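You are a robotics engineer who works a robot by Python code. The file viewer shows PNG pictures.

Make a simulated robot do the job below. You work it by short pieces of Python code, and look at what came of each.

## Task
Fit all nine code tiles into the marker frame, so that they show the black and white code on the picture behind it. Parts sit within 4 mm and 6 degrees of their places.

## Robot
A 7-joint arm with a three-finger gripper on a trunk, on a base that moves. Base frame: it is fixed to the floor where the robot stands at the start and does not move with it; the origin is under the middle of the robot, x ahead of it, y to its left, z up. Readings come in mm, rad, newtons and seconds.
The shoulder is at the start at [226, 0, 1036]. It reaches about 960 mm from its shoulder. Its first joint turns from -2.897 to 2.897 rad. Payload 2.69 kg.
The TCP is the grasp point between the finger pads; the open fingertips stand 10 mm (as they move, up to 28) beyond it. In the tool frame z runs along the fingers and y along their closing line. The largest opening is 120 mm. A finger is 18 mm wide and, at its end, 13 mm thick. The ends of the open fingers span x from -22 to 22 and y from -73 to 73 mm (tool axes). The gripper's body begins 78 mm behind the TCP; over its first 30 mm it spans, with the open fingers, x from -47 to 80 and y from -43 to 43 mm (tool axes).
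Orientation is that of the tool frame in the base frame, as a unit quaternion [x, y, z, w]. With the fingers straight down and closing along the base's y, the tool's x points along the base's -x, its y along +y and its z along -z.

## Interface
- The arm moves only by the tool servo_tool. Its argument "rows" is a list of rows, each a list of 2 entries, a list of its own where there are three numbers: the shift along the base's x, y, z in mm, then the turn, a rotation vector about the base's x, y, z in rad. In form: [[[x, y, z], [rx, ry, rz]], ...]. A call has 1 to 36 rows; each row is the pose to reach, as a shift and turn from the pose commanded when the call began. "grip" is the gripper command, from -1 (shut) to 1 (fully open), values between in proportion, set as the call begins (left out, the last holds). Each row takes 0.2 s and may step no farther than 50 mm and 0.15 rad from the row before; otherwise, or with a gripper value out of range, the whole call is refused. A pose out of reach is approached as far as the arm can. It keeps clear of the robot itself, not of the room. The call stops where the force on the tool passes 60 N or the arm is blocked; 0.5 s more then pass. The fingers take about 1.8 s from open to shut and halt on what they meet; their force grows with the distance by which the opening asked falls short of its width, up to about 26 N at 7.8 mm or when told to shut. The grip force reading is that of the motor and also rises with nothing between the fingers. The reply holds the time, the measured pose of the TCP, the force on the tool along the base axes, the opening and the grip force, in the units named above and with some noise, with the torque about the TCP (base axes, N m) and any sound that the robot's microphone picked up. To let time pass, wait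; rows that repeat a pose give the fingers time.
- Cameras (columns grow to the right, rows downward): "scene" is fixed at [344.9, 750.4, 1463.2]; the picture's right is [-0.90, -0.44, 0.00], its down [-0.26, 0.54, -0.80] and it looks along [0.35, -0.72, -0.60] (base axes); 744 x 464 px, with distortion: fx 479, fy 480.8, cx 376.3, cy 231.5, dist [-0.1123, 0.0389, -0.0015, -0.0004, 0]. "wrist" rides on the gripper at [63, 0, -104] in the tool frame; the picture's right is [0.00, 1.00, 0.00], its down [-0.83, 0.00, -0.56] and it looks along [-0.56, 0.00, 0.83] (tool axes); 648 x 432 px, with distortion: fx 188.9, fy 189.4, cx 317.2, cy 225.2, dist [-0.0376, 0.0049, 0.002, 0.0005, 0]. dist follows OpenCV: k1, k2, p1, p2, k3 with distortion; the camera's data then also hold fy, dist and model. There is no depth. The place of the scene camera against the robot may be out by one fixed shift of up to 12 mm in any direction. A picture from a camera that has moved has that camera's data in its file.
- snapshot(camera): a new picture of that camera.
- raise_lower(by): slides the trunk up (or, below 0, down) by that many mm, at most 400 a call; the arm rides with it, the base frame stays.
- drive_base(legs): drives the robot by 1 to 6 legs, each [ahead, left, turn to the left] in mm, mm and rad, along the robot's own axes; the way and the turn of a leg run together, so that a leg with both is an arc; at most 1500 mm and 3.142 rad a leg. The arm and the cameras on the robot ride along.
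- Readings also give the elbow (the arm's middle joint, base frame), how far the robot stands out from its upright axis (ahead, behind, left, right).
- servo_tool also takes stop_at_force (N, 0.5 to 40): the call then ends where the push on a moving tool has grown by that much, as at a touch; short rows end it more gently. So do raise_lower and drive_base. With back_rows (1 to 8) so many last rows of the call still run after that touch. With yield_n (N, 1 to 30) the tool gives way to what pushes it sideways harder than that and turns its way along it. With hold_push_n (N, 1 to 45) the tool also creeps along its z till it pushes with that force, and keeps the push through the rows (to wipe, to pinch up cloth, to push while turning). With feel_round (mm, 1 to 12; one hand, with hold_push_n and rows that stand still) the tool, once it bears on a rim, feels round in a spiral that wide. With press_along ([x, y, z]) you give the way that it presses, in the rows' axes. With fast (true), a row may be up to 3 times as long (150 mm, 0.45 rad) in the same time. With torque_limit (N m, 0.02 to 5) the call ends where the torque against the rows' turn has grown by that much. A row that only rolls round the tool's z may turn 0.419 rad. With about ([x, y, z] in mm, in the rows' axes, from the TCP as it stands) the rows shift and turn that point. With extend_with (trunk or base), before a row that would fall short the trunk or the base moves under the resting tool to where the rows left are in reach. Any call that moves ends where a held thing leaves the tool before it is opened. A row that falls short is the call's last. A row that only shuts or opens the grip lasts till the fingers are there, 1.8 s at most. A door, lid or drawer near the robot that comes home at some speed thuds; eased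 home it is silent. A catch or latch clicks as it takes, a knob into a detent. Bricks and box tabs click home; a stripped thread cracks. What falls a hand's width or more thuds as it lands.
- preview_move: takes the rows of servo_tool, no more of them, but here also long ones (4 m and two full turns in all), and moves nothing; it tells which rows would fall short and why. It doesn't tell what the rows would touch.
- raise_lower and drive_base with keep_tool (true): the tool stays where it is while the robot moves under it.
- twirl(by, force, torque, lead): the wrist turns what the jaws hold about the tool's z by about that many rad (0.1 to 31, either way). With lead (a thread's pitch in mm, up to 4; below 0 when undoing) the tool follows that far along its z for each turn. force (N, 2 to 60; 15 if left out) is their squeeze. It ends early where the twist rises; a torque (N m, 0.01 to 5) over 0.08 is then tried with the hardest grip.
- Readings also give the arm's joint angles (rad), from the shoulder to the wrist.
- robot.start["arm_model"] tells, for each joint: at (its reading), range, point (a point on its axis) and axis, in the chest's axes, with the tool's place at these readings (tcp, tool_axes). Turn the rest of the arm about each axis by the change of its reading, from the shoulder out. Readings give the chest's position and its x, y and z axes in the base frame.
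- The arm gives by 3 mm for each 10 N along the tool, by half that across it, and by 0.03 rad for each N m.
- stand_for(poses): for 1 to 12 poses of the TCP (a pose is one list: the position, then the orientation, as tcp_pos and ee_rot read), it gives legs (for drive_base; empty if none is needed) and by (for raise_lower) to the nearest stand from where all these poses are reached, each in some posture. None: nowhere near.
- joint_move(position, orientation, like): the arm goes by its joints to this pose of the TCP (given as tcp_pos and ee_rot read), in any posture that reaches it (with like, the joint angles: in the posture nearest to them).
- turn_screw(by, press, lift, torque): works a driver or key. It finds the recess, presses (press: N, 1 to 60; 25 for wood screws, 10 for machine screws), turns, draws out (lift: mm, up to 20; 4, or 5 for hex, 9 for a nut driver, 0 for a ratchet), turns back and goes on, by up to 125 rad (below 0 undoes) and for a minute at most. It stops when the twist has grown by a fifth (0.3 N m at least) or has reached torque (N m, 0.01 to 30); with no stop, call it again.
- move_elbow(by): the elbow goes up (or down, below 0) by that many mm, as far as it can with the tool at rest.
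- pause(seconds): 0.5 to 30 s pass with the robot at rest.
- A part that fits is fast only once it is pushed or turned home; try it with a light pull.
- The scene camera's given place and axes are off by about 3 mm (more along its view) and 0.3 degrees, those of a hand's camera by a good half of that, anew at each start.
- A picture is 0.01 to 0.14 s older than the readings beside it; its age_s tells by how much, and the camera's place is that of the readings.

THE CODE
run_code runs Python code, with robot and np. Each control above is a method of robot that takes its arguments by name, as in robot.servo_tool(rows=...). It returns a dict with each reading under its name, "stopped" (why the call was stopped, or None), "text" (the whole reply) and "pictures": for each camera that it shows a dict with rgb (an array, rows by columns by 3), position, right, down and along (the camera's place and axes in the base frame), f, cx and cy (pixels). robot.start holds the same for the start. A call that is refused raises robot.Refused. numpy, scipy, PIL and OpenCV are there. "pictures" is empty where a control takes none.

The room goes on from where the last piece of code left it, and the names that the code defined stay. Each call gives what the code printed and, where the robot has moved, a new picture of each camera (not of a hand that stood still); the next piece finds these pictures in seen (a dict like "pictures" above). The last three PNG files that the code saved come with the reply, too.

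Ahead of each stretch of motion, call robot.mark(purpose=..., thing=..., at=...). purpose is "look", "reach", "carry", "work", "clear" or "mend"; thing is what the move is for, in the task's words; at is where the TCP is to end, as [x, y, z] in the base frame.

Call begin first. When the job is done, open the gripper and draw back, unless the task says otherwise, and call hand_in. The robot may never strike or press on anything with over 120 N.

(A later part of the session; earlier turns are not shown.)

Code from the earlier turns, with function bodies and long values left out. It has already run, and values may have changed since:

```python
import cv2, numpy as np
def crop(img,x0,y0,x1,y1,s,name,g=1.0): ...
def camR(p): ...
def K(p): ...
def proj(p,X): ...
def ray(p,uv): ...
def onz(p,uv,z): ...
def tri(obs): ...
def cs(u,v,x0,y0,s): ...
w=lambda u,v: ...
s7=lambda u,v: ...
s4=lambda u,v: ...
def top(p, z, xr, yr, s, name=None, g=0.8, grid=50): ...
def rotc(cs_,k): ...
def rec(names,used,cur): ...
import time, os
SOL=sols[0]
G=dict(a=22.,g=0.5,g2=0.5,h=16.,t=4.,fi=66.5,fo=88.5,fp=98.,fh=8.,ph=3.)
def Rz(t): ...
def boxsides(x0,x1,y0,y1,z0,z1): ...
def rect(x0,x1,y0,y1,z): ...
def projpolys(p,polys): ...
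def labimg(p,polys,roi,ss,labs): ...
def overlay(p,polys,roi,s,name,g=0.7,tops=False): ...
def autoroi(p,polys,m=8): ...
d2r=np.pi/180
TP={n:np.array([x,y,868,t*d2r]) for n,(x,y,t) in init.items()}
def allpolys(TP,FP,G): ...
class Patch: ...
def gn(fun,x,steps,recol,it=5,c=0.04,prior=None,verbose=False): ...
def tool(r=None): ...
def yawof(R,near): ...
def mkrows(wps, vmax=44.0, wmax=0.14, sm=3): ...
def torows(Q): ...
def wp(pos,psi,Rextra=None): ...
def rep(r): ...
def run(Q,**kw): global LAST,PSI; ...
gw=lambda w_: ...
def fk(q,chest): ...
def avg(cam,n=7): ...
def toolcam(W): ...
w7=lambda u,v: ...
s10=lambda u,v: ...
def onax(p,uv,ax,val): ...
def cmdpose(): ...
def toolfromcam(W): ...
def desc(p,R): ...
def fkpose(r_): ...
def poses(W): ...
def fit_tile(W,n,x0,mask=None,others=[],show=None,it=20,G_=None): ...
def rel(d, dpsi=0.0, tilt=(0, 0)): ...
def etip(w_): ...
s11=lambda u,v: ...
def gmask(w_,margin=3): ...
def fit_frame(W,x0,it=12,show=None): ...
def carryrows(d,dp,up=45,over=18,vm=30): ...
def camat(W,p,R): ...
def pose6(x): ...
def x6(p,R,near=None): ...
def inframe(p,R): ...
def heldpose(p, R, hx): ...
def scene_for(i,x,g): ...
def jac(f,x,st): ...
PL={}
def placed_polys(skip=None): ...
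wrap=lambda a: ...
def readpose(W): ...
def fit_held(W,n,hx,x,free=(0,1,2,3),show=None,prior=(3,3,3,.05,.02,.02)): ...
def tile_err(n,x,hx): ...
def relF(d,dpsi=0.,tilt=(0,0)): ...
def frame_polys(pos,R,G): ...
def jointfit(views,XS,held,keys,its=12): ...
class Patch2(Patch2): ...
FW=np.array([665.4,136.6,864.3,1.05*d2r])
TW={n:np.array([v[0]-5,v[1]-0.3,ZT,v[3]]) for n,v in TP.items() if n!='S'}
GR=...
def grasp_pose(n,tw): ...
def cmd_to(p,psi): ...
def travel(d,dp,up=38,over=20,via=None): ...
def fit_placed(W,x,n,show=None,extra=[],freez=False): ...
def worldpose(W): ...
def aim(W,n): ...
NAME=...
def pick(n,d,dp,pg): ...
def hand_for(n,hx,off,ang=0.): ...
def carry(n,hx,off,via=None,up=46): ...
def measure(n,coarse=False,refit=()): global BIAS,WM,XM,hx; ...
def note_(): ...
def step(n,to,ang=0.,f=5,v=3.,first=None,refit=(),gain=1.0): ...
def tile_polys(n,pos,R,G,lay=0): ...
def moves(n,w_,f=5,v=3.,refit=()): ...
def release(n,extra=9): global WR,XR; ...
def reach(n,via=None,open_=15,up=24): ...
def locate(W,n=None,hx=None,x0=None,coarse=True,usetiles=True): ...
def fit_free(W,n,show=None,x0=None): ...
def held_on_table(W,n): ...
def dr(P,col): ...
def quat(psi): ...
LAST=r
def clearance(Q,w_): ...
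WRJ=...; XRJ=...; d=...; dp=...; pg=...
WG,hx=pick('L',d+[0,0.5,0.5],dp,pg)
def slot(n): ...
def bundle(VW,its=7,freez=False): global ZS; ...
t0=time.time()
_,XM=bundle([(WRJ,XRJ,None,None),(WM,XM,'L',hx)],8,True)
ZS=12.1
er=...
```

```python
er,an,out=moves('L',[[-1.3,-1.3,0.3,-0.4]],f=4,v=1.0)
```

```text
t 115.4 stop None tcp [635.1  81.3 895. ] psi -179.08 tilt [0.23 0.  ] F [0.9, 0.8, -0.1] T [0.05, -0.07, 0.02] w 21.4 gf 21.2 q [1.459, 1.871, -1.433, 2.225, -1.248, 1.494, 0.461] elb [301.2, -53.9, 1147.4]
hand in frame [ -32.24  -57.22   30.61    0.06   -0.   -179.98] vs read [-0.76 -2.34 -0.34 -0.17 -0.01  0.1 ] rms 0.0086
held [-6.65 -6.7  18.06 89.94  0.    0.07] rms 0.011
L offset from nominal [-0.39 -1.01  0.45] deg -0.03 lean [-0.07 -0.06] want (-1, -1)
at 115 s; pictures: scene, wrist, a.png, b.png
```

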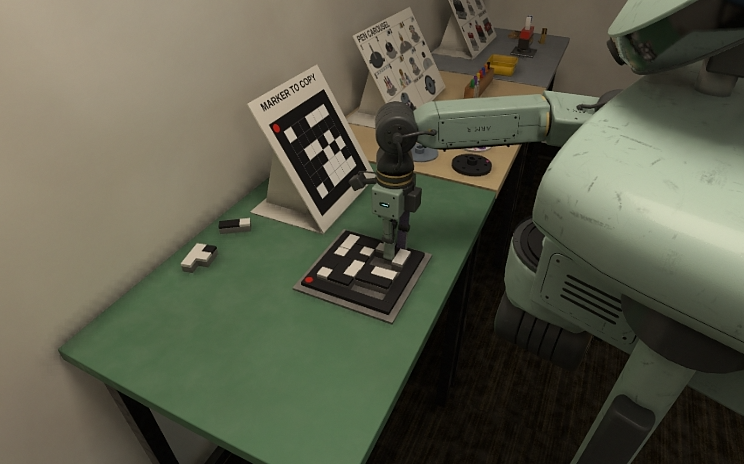

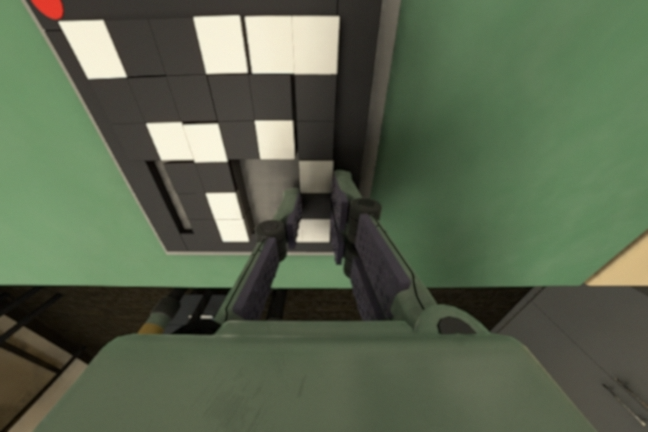

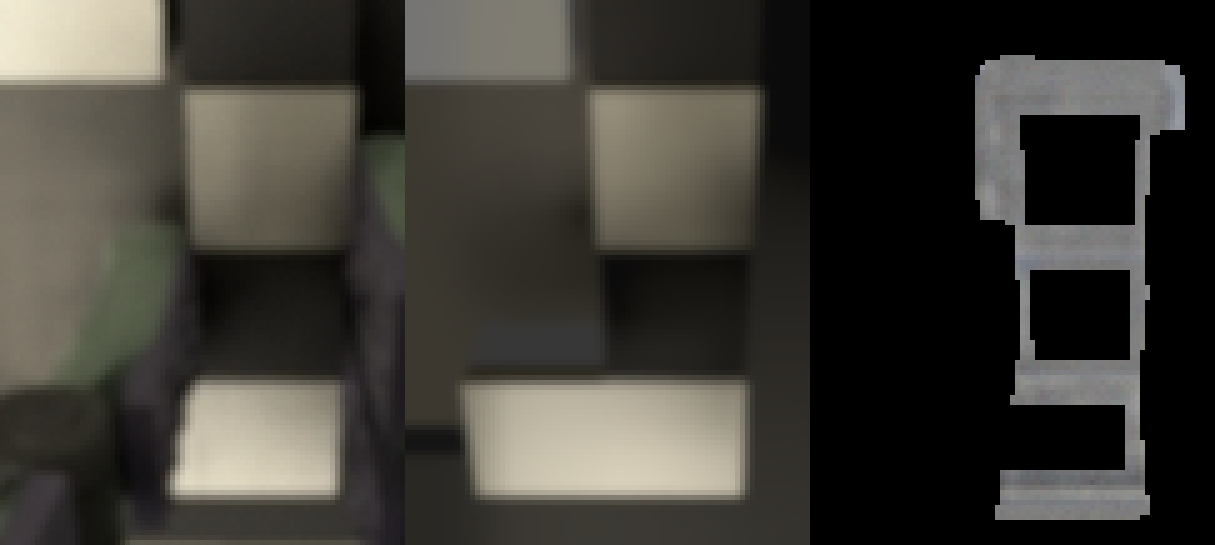

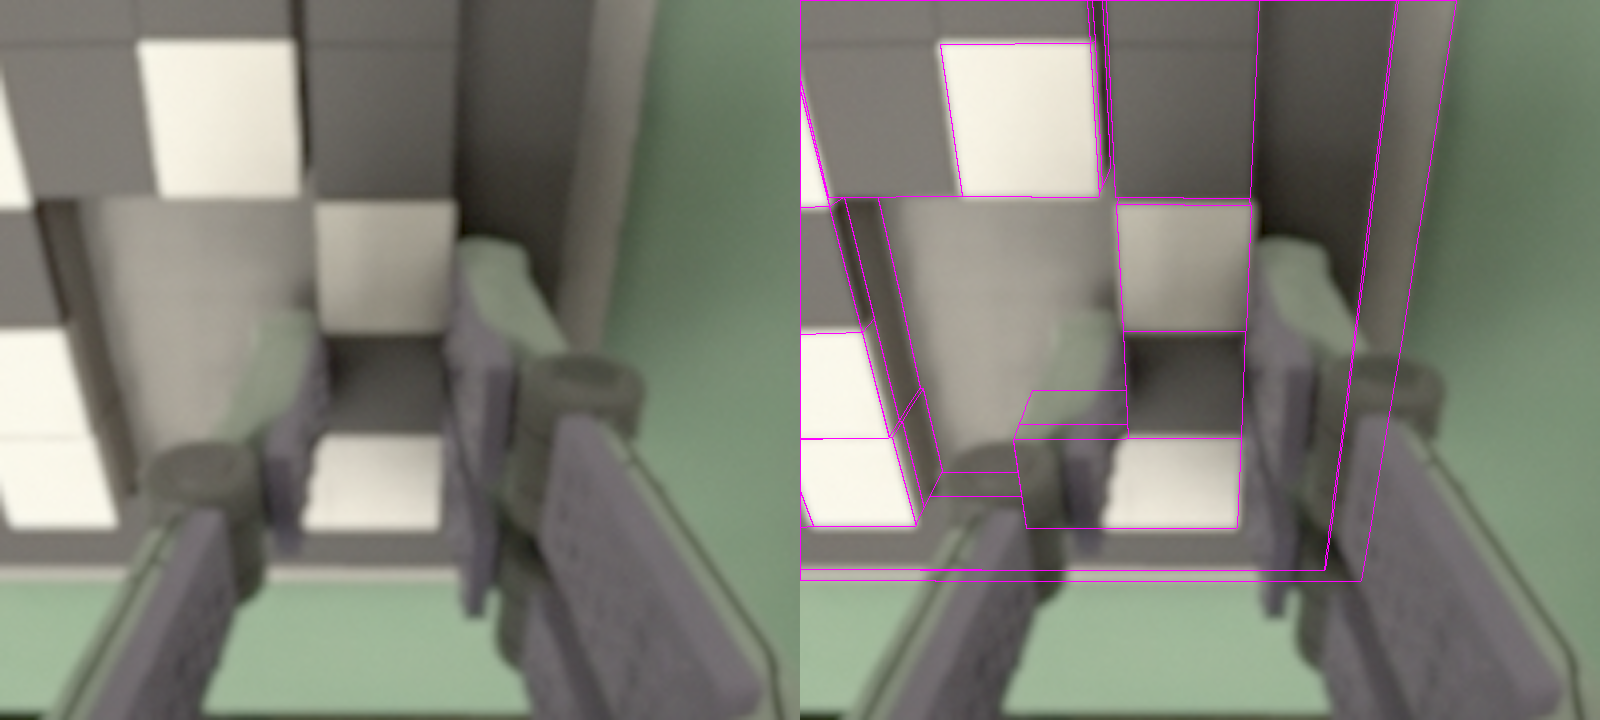

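```python
print(release('L')); WRL,XRL=WR,XR
GR['I']=(-90,(4,0),65.2,6,-54)
p,psi=grasp_pose('I',TW['I']); d,dp=cmd_to(p+[0,0,19],psi)
via=[rel([d[0]*0.55,d[1]+25,24],dp*0.8)]
Q=travel(d,dp,up=24,via=via); print(p,clearance(Q,78),clearance(np.array([rel(d-[0,0,19],dp)]),78),len(Q),robot.preview_move(rows=torows(Q))['text'])
SCa=avg('scene'); _=overlay(SCa,sum([tile_polys(n,TP[n][:3],Rz(TP[n][3]),G) for n in 'IP'],[]),(160,190,290,290),7,'a.png')
```

```text
L offset from nominal [-0.39 -1.01  0.45] deg -0.03 lean [-0.07 -0.06] want (-1, -1)
t 117.6 stop None tcp [633.   79.6 914.7] psi -179.54 tilt [0.11 0.  ] F [-0.5, 0.0, 0.0] T [-0.01, -0.01, 0.04] w 29.8 gf 0.1 q [1.471, 1.89, -1.389, 2.21, -1.206, 1.518, 0.454] elb [295.8, -52.2, 1154.5]
hand in frame [ -33.87  -58.9    49.4     0.07   -0.06 -180.51] vs read [-0.63 -2.18 -0.94 -0.04 -0.07 -0.  ] rms 0.0087
placed L [-0.47 -1.07  0.  ] -0.0 rms 0.0092
placed L [-0.46 -1.08  0.06] 0.03 rms 0.0094
True
[979.764 140.406 889.137] [26. 21. 22.] [18. 23. 18.] 22 every row is in reach
at 118 s; pictures: scene, wrist, a.png
```

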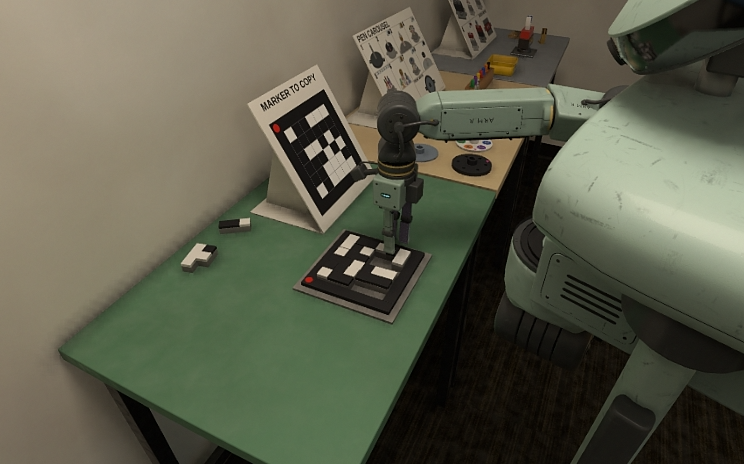

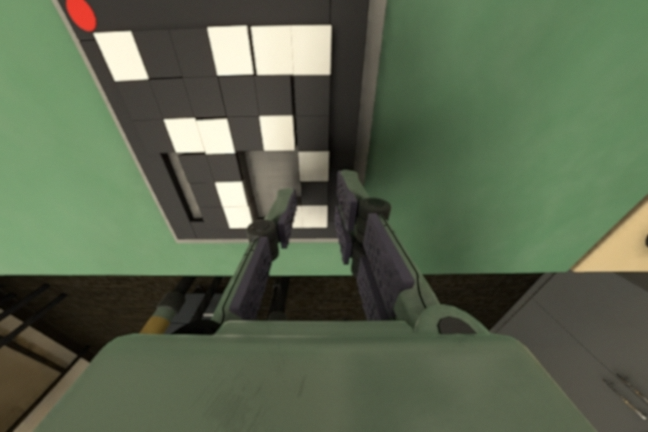

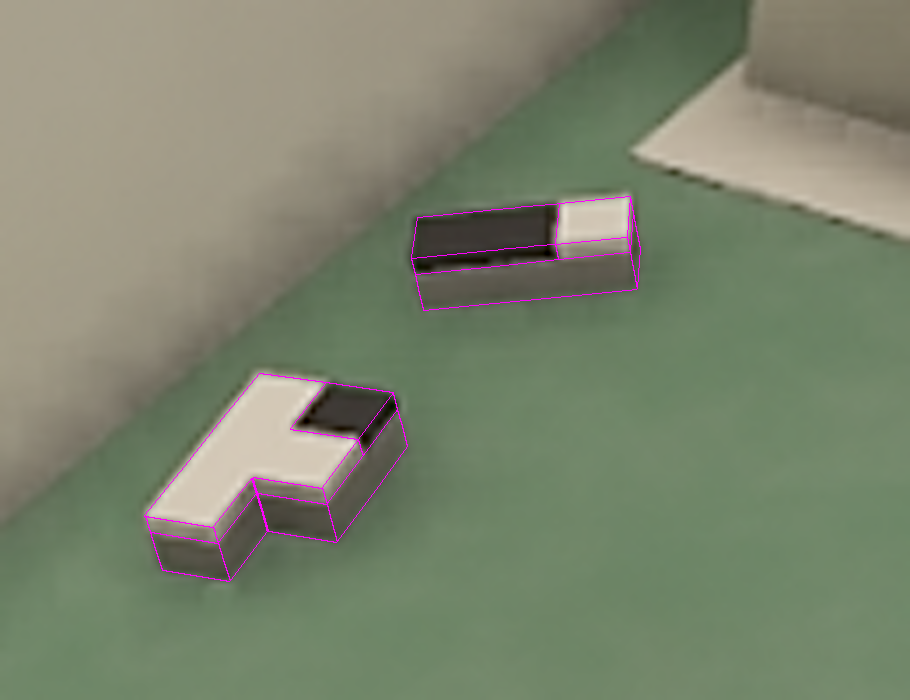

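```python
Q=mkrows([rel([0,0,17]),rel([d[0]*0.15,d[1]*0.4,24],dp*0.18),rel([d[0]*0.6,d[1]+35,24],dp*0.85),rel([d[0]-15,25+d[1],d[2]+22],dp),rel(d+[0,0,10],dp),rel(d,dp)],vmax=[14,38,38,32,14,10])
print(clearance(Q,78),robot.preview_move(rows=torows(Q))['text'])
robot.mark(purpose='reach',thing=NAME['I'],at=[float(v) for v in p]); r=run(Q,grip=gw(78))
WA=avg('wrist'); WB=avg('wrist'); print(np.abs(WA['rgb']-WB['rgb']).max()); d,dp,e,pg=aim(WB,'I')
```

```text
[33. 23. 22.] every row is in reach
t 122.7 stop None tcp [979.7 139.6 909.8] psi -53.85 tilt [-0.1   0.05] F [-0.4, -0.1, -0.5] T [-0.04, 0.02, 0.0] w 77.7 gf 0.1 q [0.387, 1.728, -1.522, 0.909, -1.477, 1.705, -1.967] elb [625.5, 90.9, 1095.2]
6.0
I at [976.3 139.6 870.8] z fit 871.0 deg 35.62 moved [-2.4 -0. ] -0.1 rms 0.0059
move [ -2.75  -0.37 -20.31] -0.27
at 123 s; pictures: scene, wrist, a.png
```

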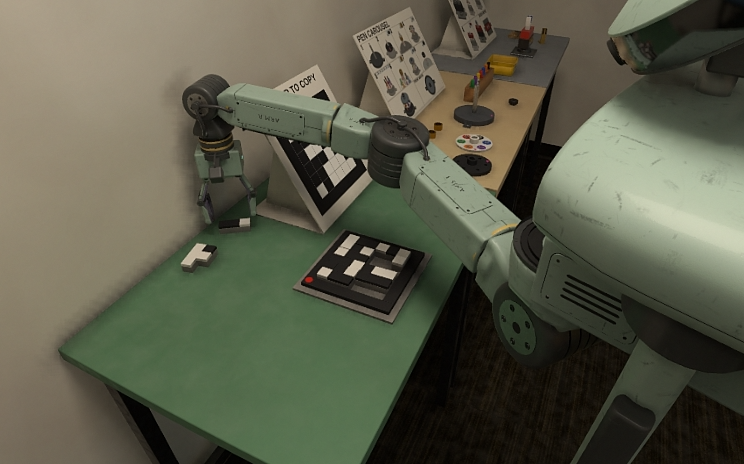

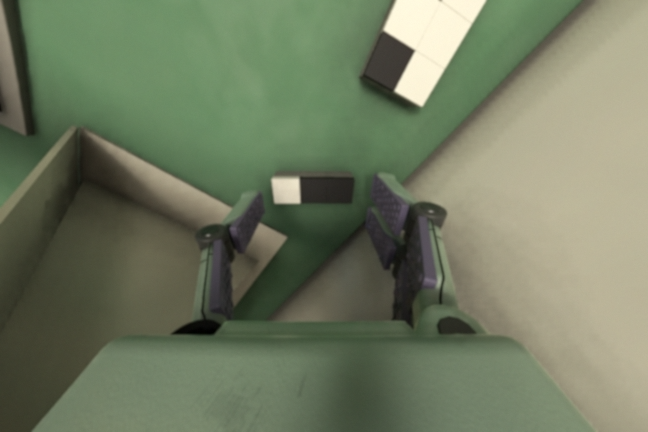

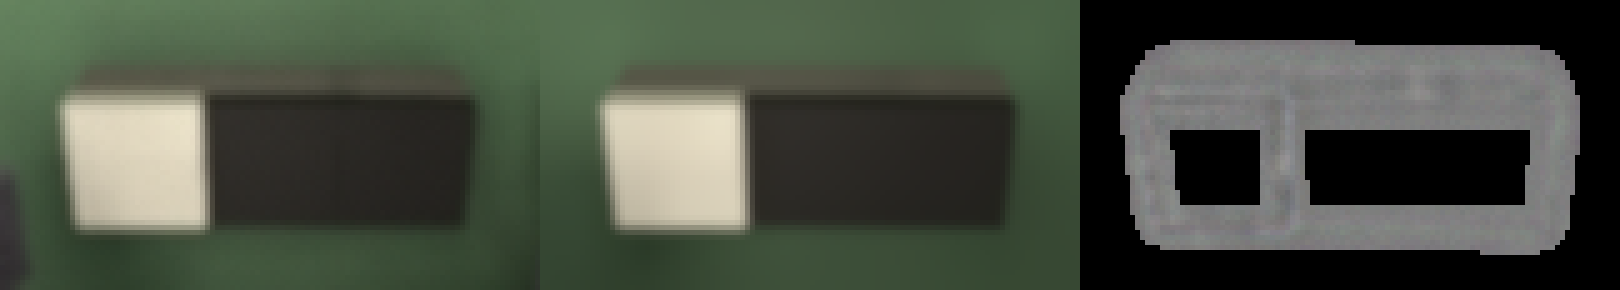

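```python
WG,hx=pick('I',d+[0,0,0.2],dp,pg)
SCa=avg('scene'); crop(SCa['rgb'],190,180,280,250,12,'b.png',0.6); crop(WG['rgb'],220,140,420,280,6,'c.png',0.6)
```

```text
t 124.2 stop None tcp [975.8 139.6 891. ] psi -54.0 tilt [ 0.05 -0.15] F [0.0, 0.1, 0.6] T [0.03, 0.02, 0.01] w 77.7 gf 0.0 q [0.414, 1.702, -1.532, 0.962, -1.485, 1.677, -1.943] elb [620.5, 85.0, 1086.1]
t 125.4 stop None tcp [975.9 139.6 891.1] psi -54.0 tilt [ 0.05 -0.15] F [0.4, 0.3, 0.4] T [-0.02, 0.0, -0.01] w 65.3 gf 25.5 q [0.414, 1.702, -1.532, 0.96, -1.485, 1.677, -1.943] elb [620.5, 85.0, 1086.1]
I at [976.5 139.2 871.4] z fit 872.3 deg 35.47 moved [ 0.1 -0.5] -0.2 rms 0.0064
held [-1.04 -1.08 19.72 89.39  0.    0.04] depth 5.1
at 125 s; pictures: scene, wrist, a.png, b.png, c.png
```

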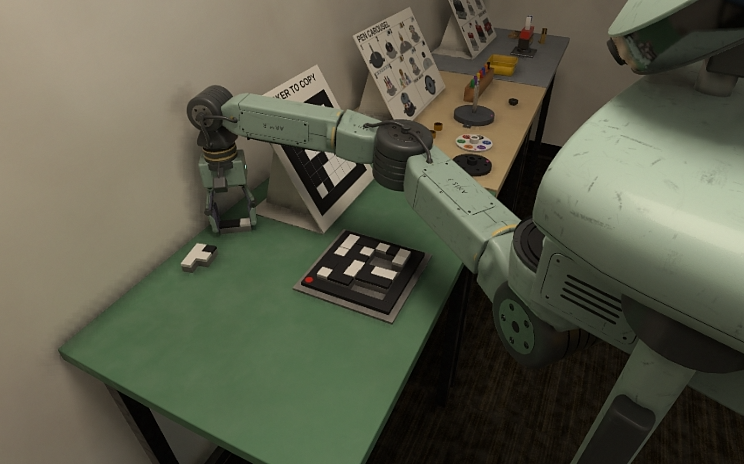

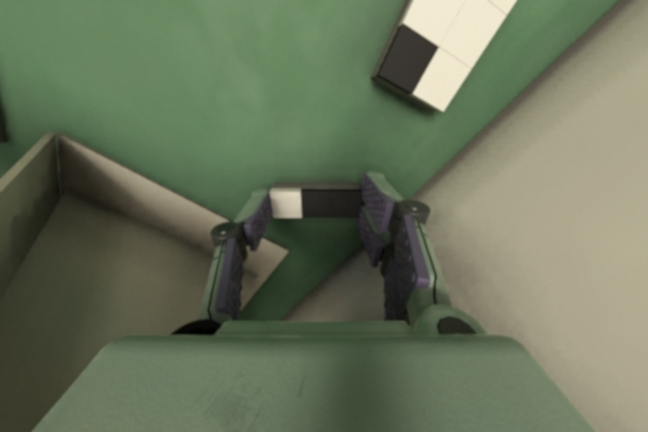

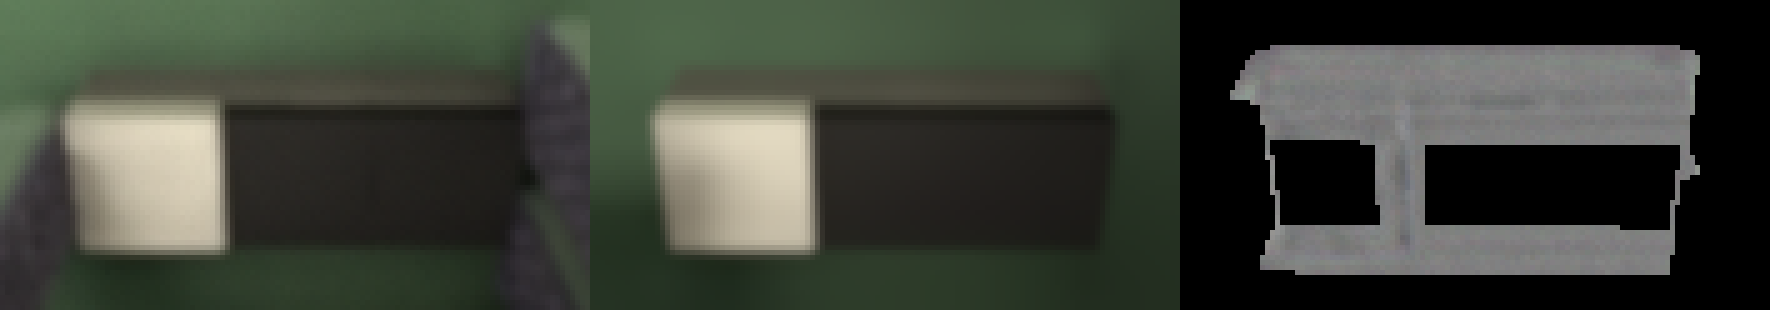

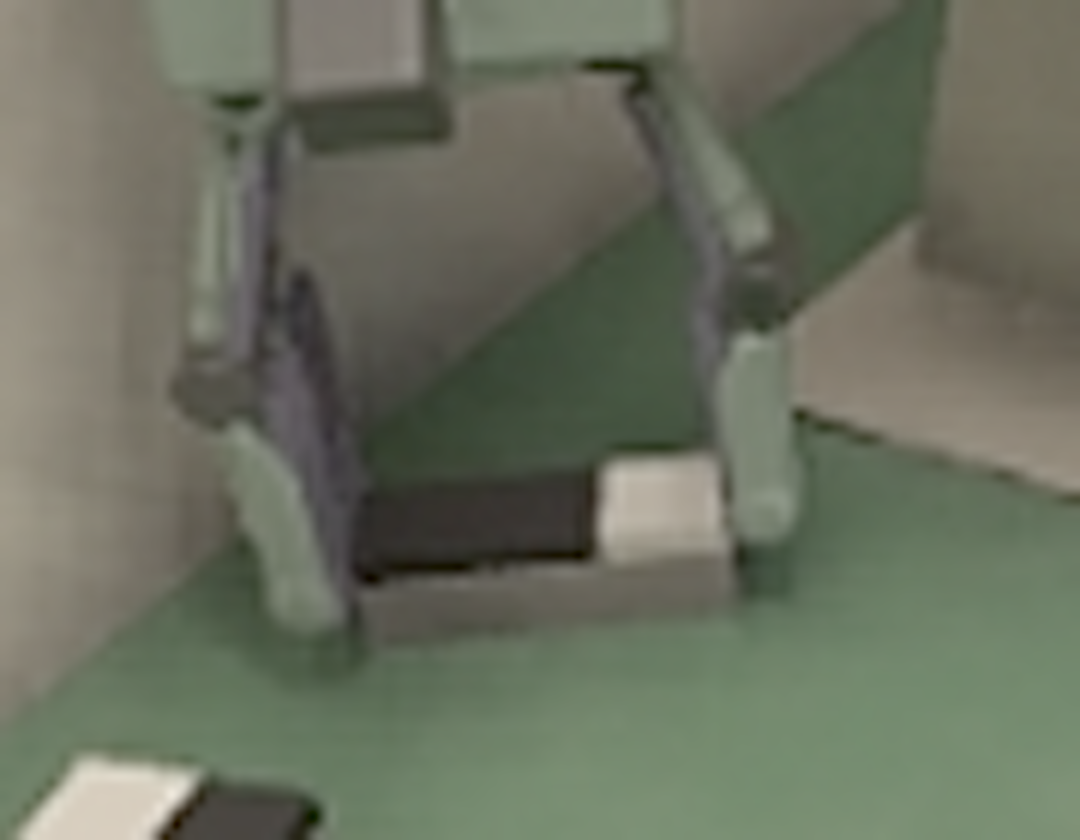

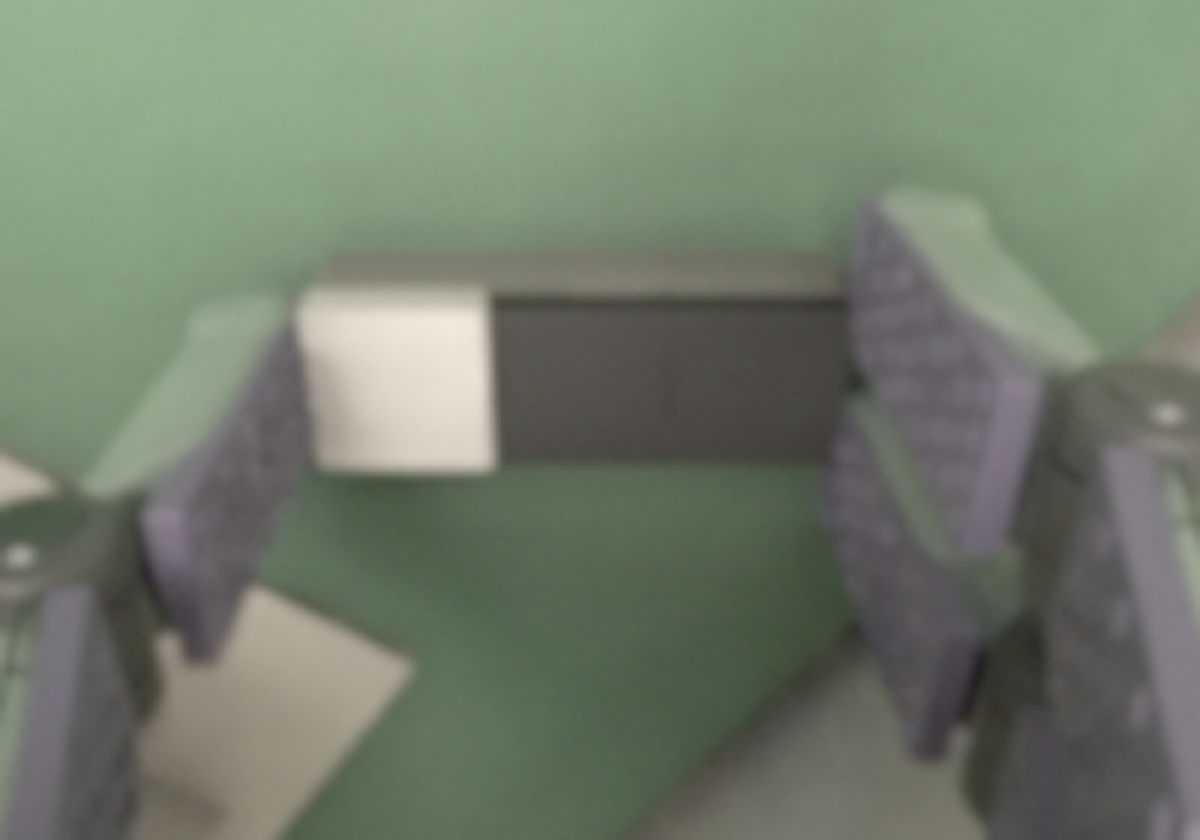

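```python
FW[1]+=1.5
r=carry('I',hx,[-0.3,2.0,24])
er,an,out=measure('I',True,['U','T','V']); note_(); fit_held(WM,'I',hx,XM,free=range(6))
```

```text
15 every row is in reach
t 128.7 stop None tcp [630.1 196.1 921.4] psi -88.38 tilt [-0.08 -0.24] F [0.4, -0.2, 0.1] T [0.01, 0.02, 0.03] w 65.3 gf 25.4 q [1.227, 1.766, -1.255, 2.368, -1.21, 1.646, -0.71] elb [376.5, -62.4, 1117.0]
hand in frame [-33.26  59.56  57.91  -0.13   0.17 -89.12] vs read [ 0.81  1.61  0.39 -0.02  0.34  0.21] rms 0.0143
held [-0.89 -1.19 19.65 89.89  0.    0.04] rms 0.0063
placed U [ 0.94  1.02 -0.  ] 0.13 rms 0.0151
placed T [-0.77  1.28  0.  ] 0.76 rms 0.0092
placed V [-0.64  0.23  0.  ] 0.63 rms 0.0082
I offset from nominal [-1.49  3.61 26.16] deg 0.77 lean [0.17 0.09] want (-0.3, 0.3)
held [-0.63 -1.12 19.22 89.72  0.44 -0.42] rms 0.0063
at 129 s; pictures: scene, wrist, a.png, b.png
```

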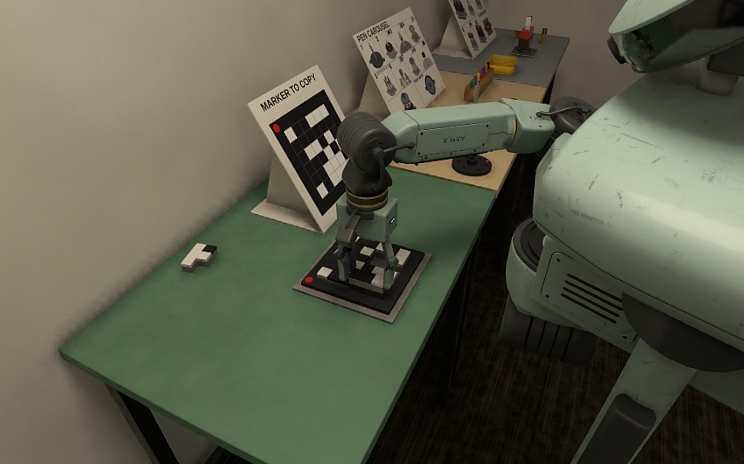

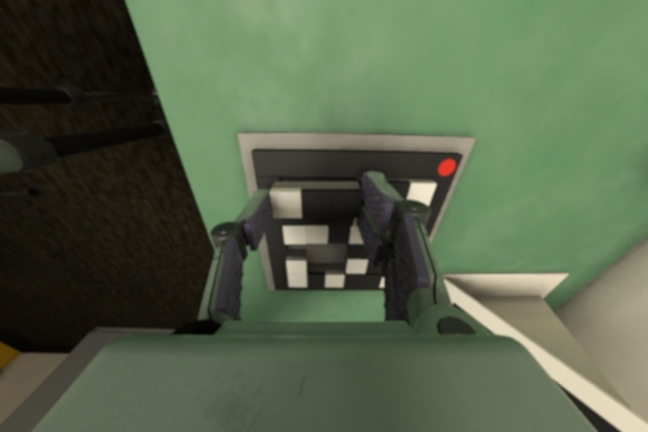

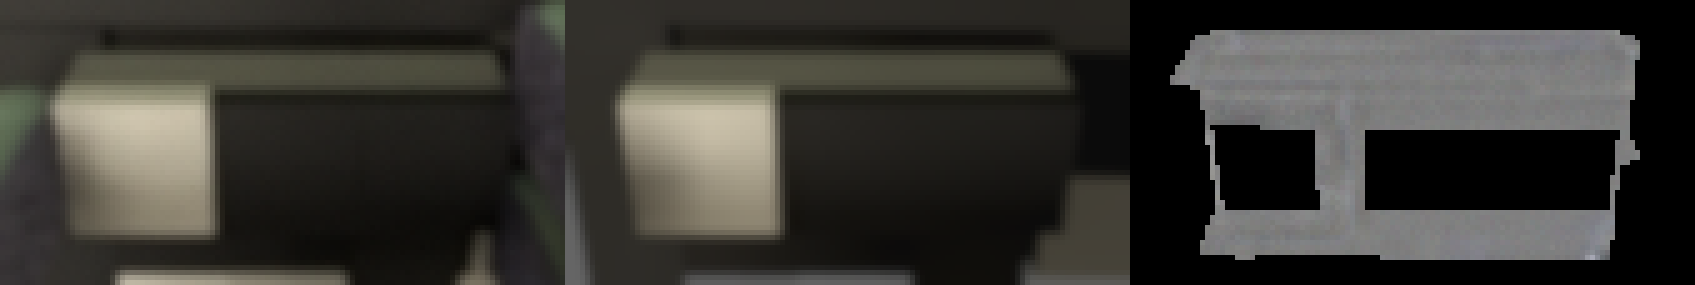

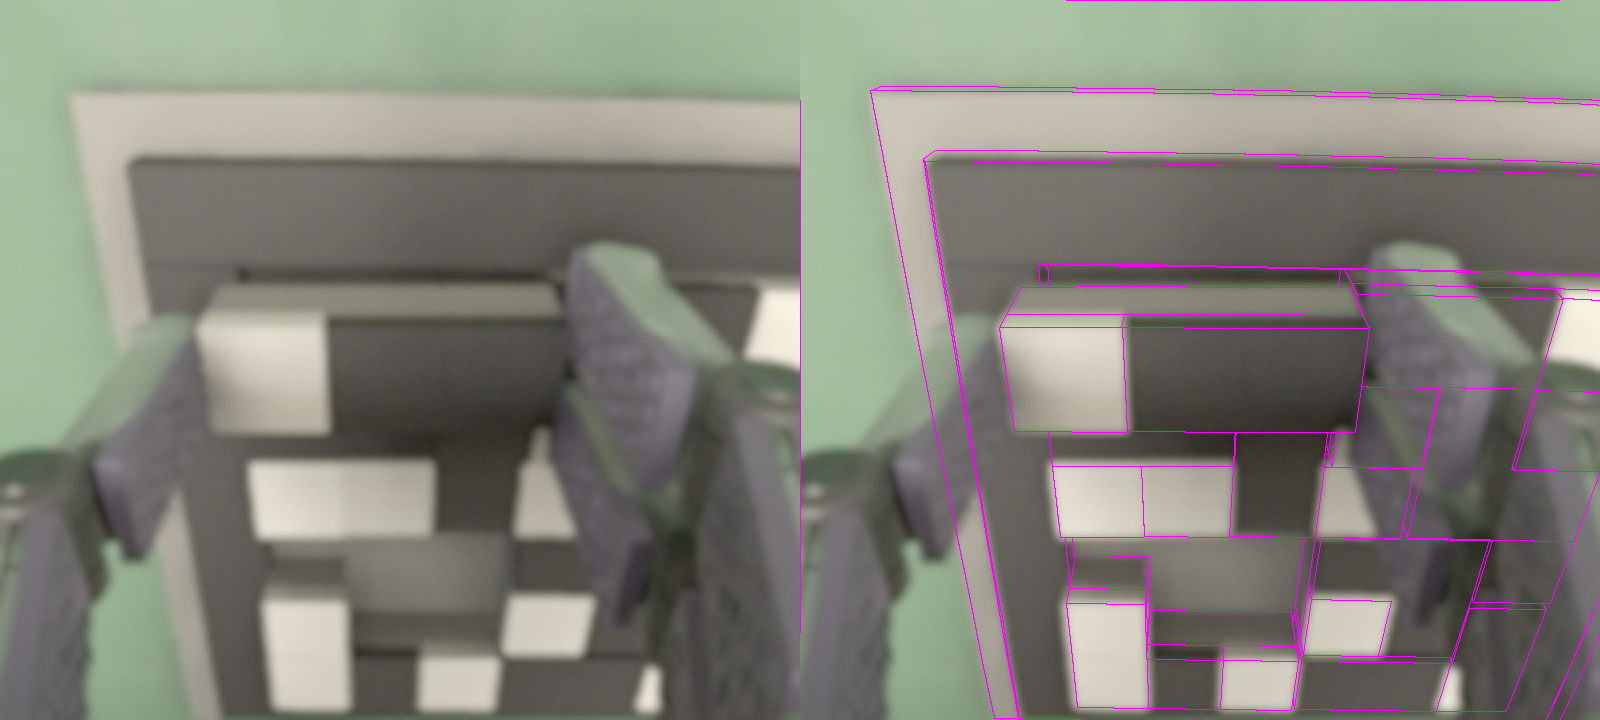

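```python
_,XM=bundle([(WRL,XRL,None,None),(WM,XM,'I',hx)],8,True); er,an=tile_err('I',XM,hx)
da=-an/d2r+0.1
er,an,out=moves('I',[[0.0-er[0],1.6-er[1],20-er[2],da],[0.3-er[0],0.3-er[1],13-er[2],da],[0.3-er[0],0.3-er[1],10.7-er[2],da]],f=4,v=3.5,refit=['T','V'])
```

```text
rms [0.009 0.011] top z 11.87
  S [0.62 1.06] -0.12;  U [0.75 0.68] -0.15;  V [-0.68  0.26] 0.52;  T [-0.83  1.02] 0.39;  O [0.2  1.42] -0.32;  J [-0.04 -0.79] -0.35;  L [-0.78 -0.72] 0.03;
I offset from nominal [-1.78  3.72 26.02] deg 0.72 lean [-0.07  0.09] want (-0.3, 0.3)
t 130.2 stop None tcp [632.2 192.1 904.7] psi -88.95 tilt [ 0.08 -0.08] F [0.3, 0.0, -0.2] T [0.0, 0.02, -0.02] w 65.3 gf 25.4 q [1.229, 1.747, -1.3, 2.374, -1.255, 1.627, -0.71] elb [375.9, -62.7, 1107.8]
hand in frame [-30.71  56.45  41.15  -0.09  -0.01 -89.75] vs read [ 0.87  2.28  0.56 -0.13  0.07  0.18] rms 0.0125
held [-1.01 -1.19 19.63 89.59  0.    0.04] rms 0.0093
placed T [-0.96  0.74  0.  ] 0.99 rms 0.0111
placed V [-0.62  0.43  0.  ] -0.39 rms 0.0106
I offset from nominal [1.11 0.4  9.65] deg -0.16 lean [-0.01  0.05] want (-0.3, 0.3)
at 130 s; pictures: scene, wrist, a.png, b.png
```

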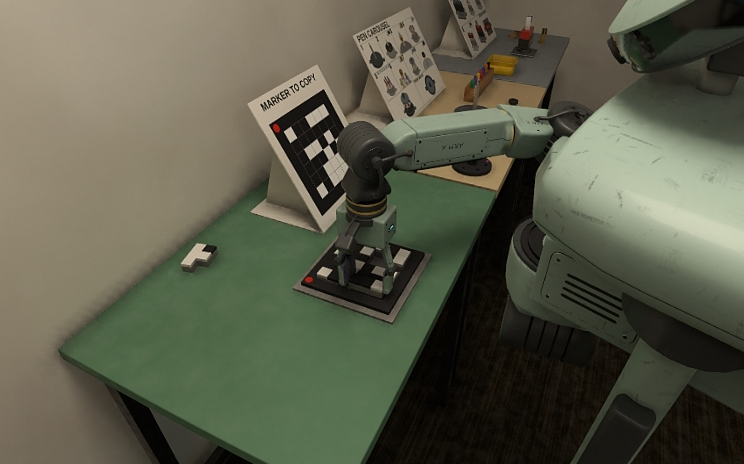

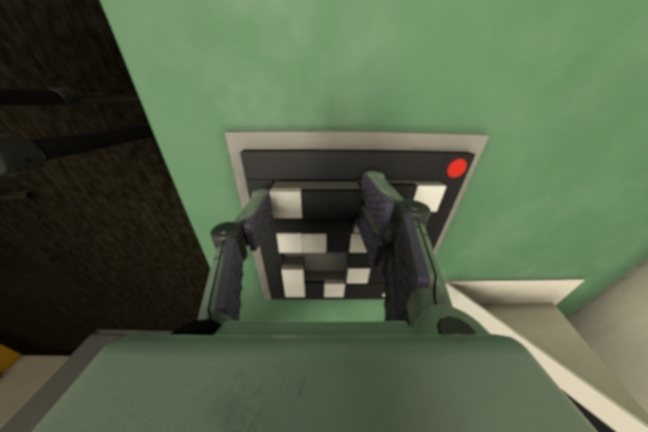

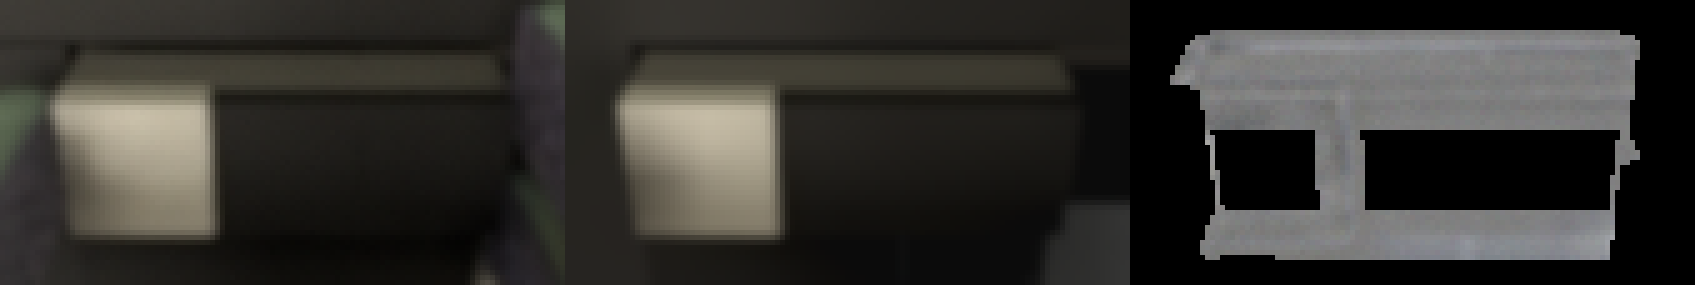

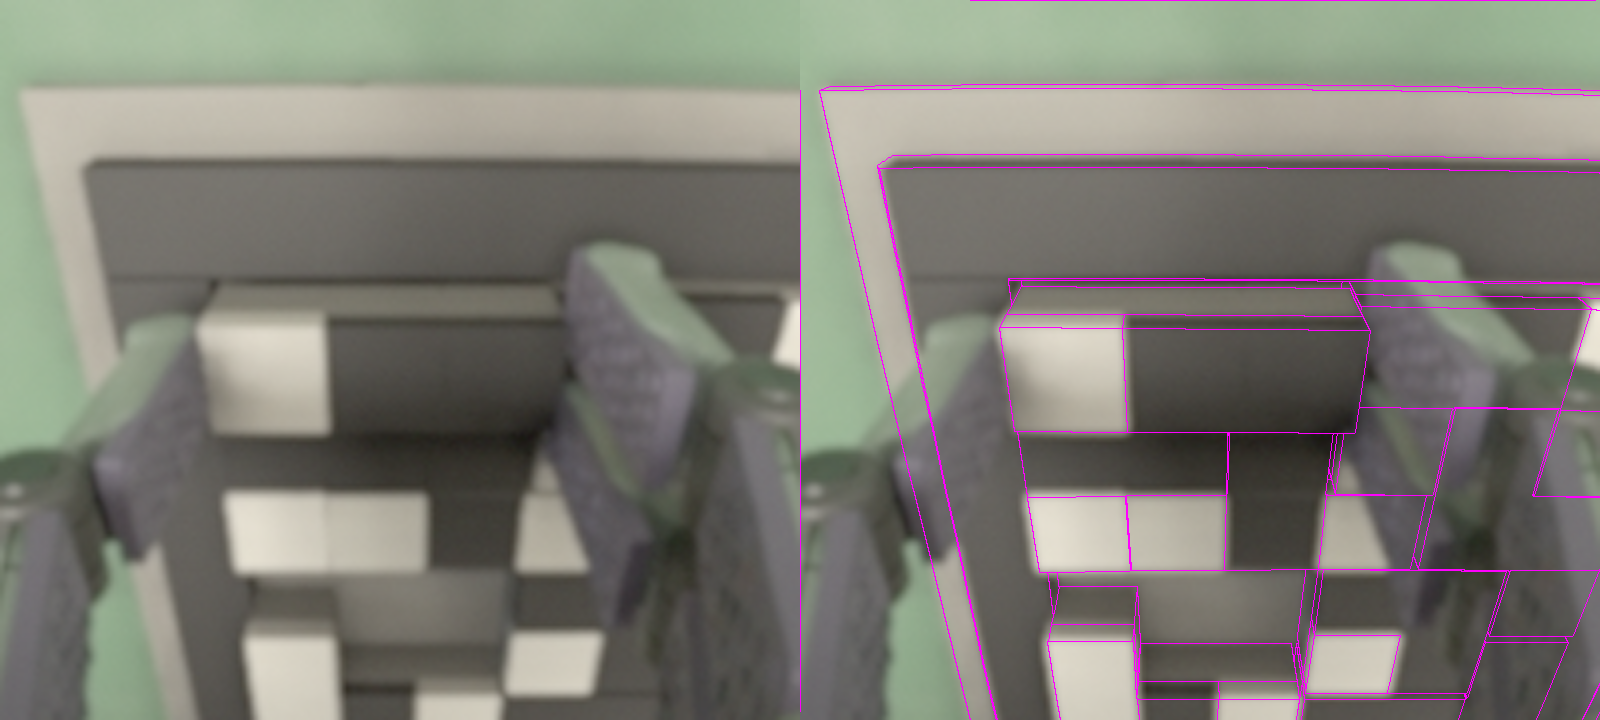

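```python
er,an,out=moves('I',[[-0.4,-0.2,-1.5],[-0.4,-0.2,-3.9]],f=3,v=1.3)
```

```text
t 131.5 stop None tcp [633.2 191.  902.1] psi -88.95 tilt [ 0.08 -0.08] F [-0.4, -0.2, 0.5] T [0.01, -0.01, -0.02] w 65.3 gf 25.7 q [1.232, 1.744, -1.309, 2.375, -1.264, 1.623, -0.714] elb [375.3, -60.6, 1107.1]
hand in frame [-30.82  55.06  37.8   -0.04  -0.1  -89.79] vs read [ 0.38  1.96 -0.31 -0.06 -0.04  0.12] rms 0.0184
held [-0.93 -1.18 19.56 89.58  0.    0.04] rms 0.0077
I offset from nominal [ 1.03 -0.88  6.37] deg -0.2 lean [-0.1 -0. ] want (-0.3, 0.3)
at 132 s; pictures: scene, wrist, a.png, b.png
```

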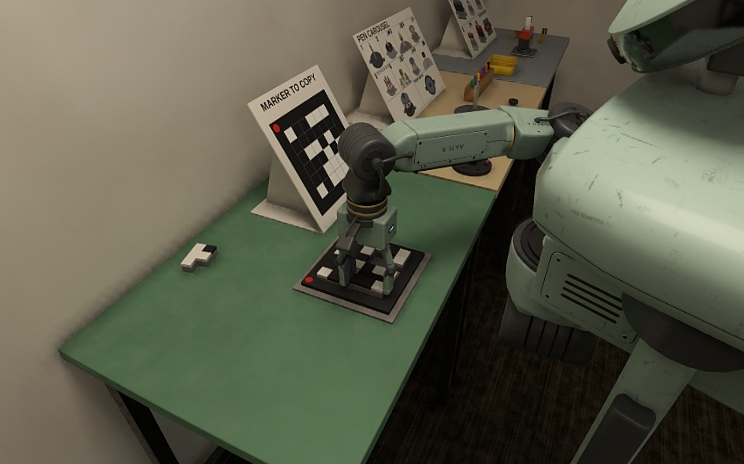

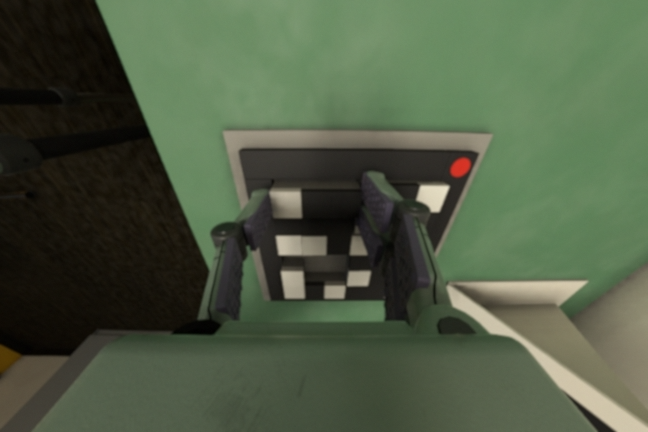

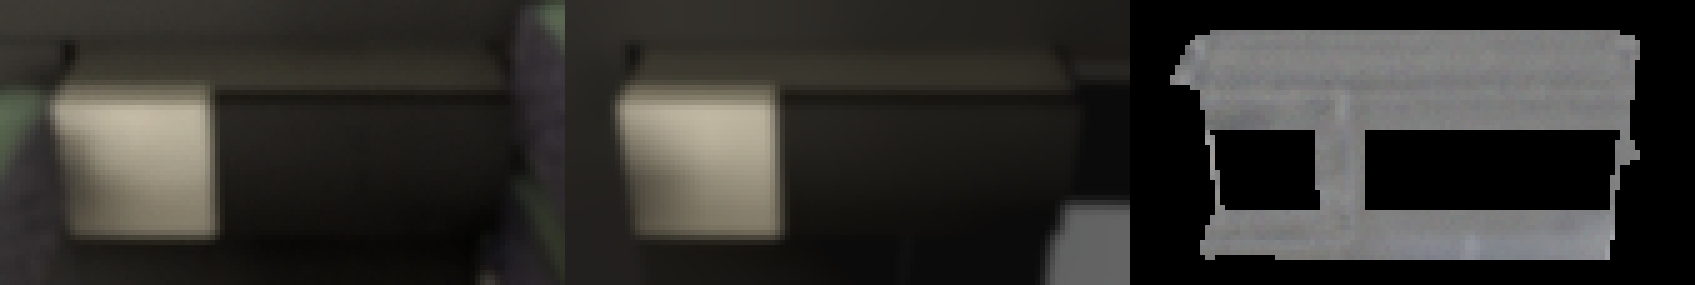

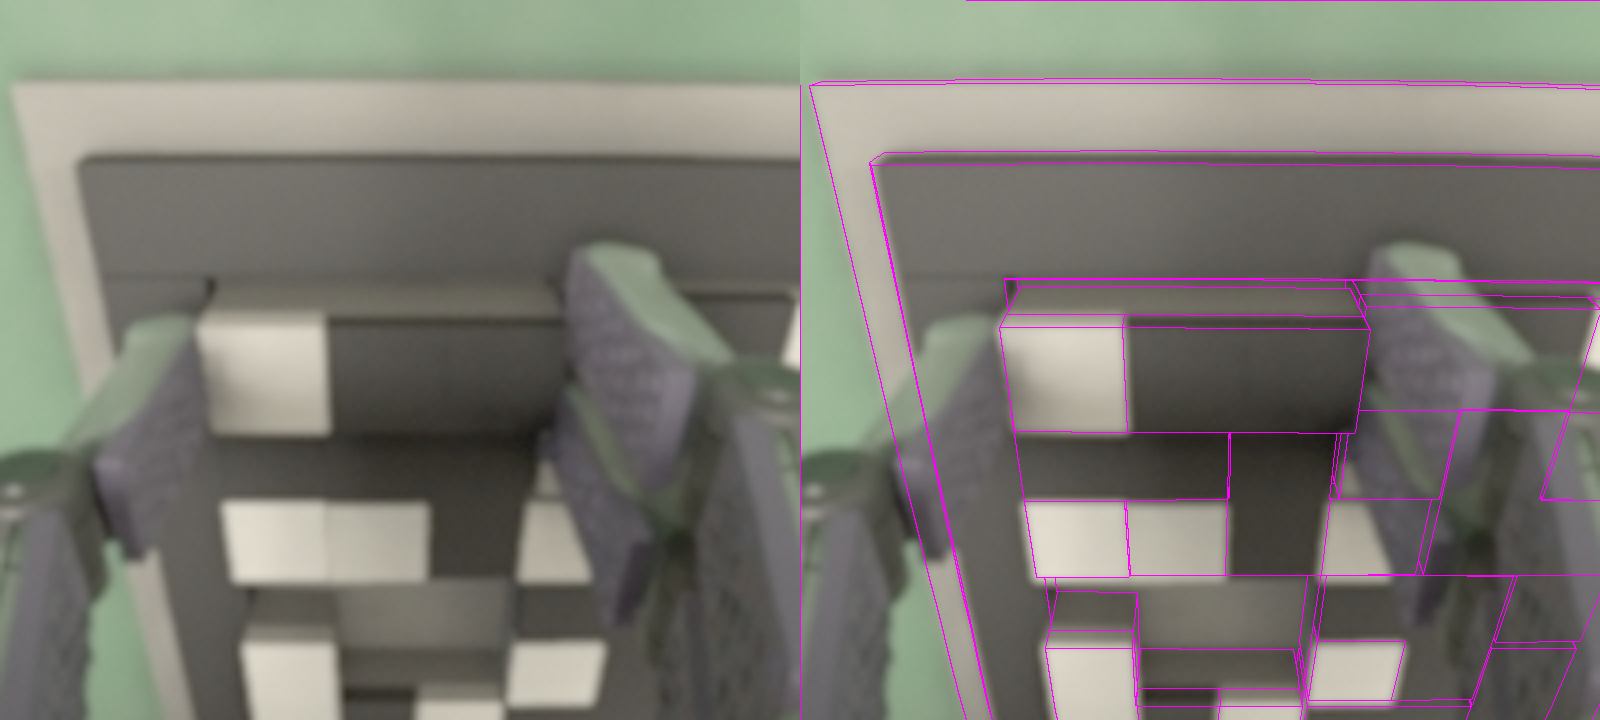

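```python
print(release('I',extra=7)); print(LAST['text'][:60], [k for k in LAST if 'sound' in k or 'heard' in k])
WRI=WR; XRI,=bundle([(WR,XR,None,None)],8,False); fit_placed(WR,XRI,'I',freez=True,show='a.png')
crop(WR['rgb'],200,100,520,320,4,'b.png',0.55); SCa=avg('scene'); crop(SCa['rgb'],285,215,440,330,8,'c.png',0.55)
```

```text
I offset from nominal [ 1.03 -0.88  6.37] deg -0.2 lean [-0.1 -0. ] want (-0.3, 0.3)
t 133.5 stop None tcp [632.5 190.8 921.7] psi -88.95 tilt [ 0.08 -0.08] F [1.1, 0.5, -0.3] T [0.01, 0.0, 0.03] w 72.3 gf 0.1 q [1.232, 1.763, -1.258, 2.356, -1.216, 1.648, -0.719] elb [376.2, -61.3, 1118.4]
hand in frame [-30.7   54.97  56.3    0.02  -0.2  -89.83] vs read [ 1.15  2.14 -0.74  0.03 -0.11  0.06] rms 0.0175
placed I [ 0.83 -0.62 -0.  ] -0.03 rms 0.0095
placed I [ 0.77 -0.69 -0.26] -0.04 rms 0.0097
True
t: 133.5
tcp_pos: [632.5, 190.8, 921.7]
ee_rot: [0.701, 0.71 []
rms [0.008] top z 11.87
  S [0.62 1.06] -0.12;  U [0.79 1.29] -0.32;  V [-1.11 -1.15] -0.16;  T [-1.22 -1.06] 0.52;  O [ 0.08 -0.22] 0.11;  J [-0.46 -0.68] -0.56;  L [-1.08 -0.06] 0.07;  I [ 0.3  -0.87] 0.04;
placed I [ 0.32 -0.8   0.16] 0.0 rms 0.0074
at 134 s; pictures: scene, wrist, a.png, b.png, c.png
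```

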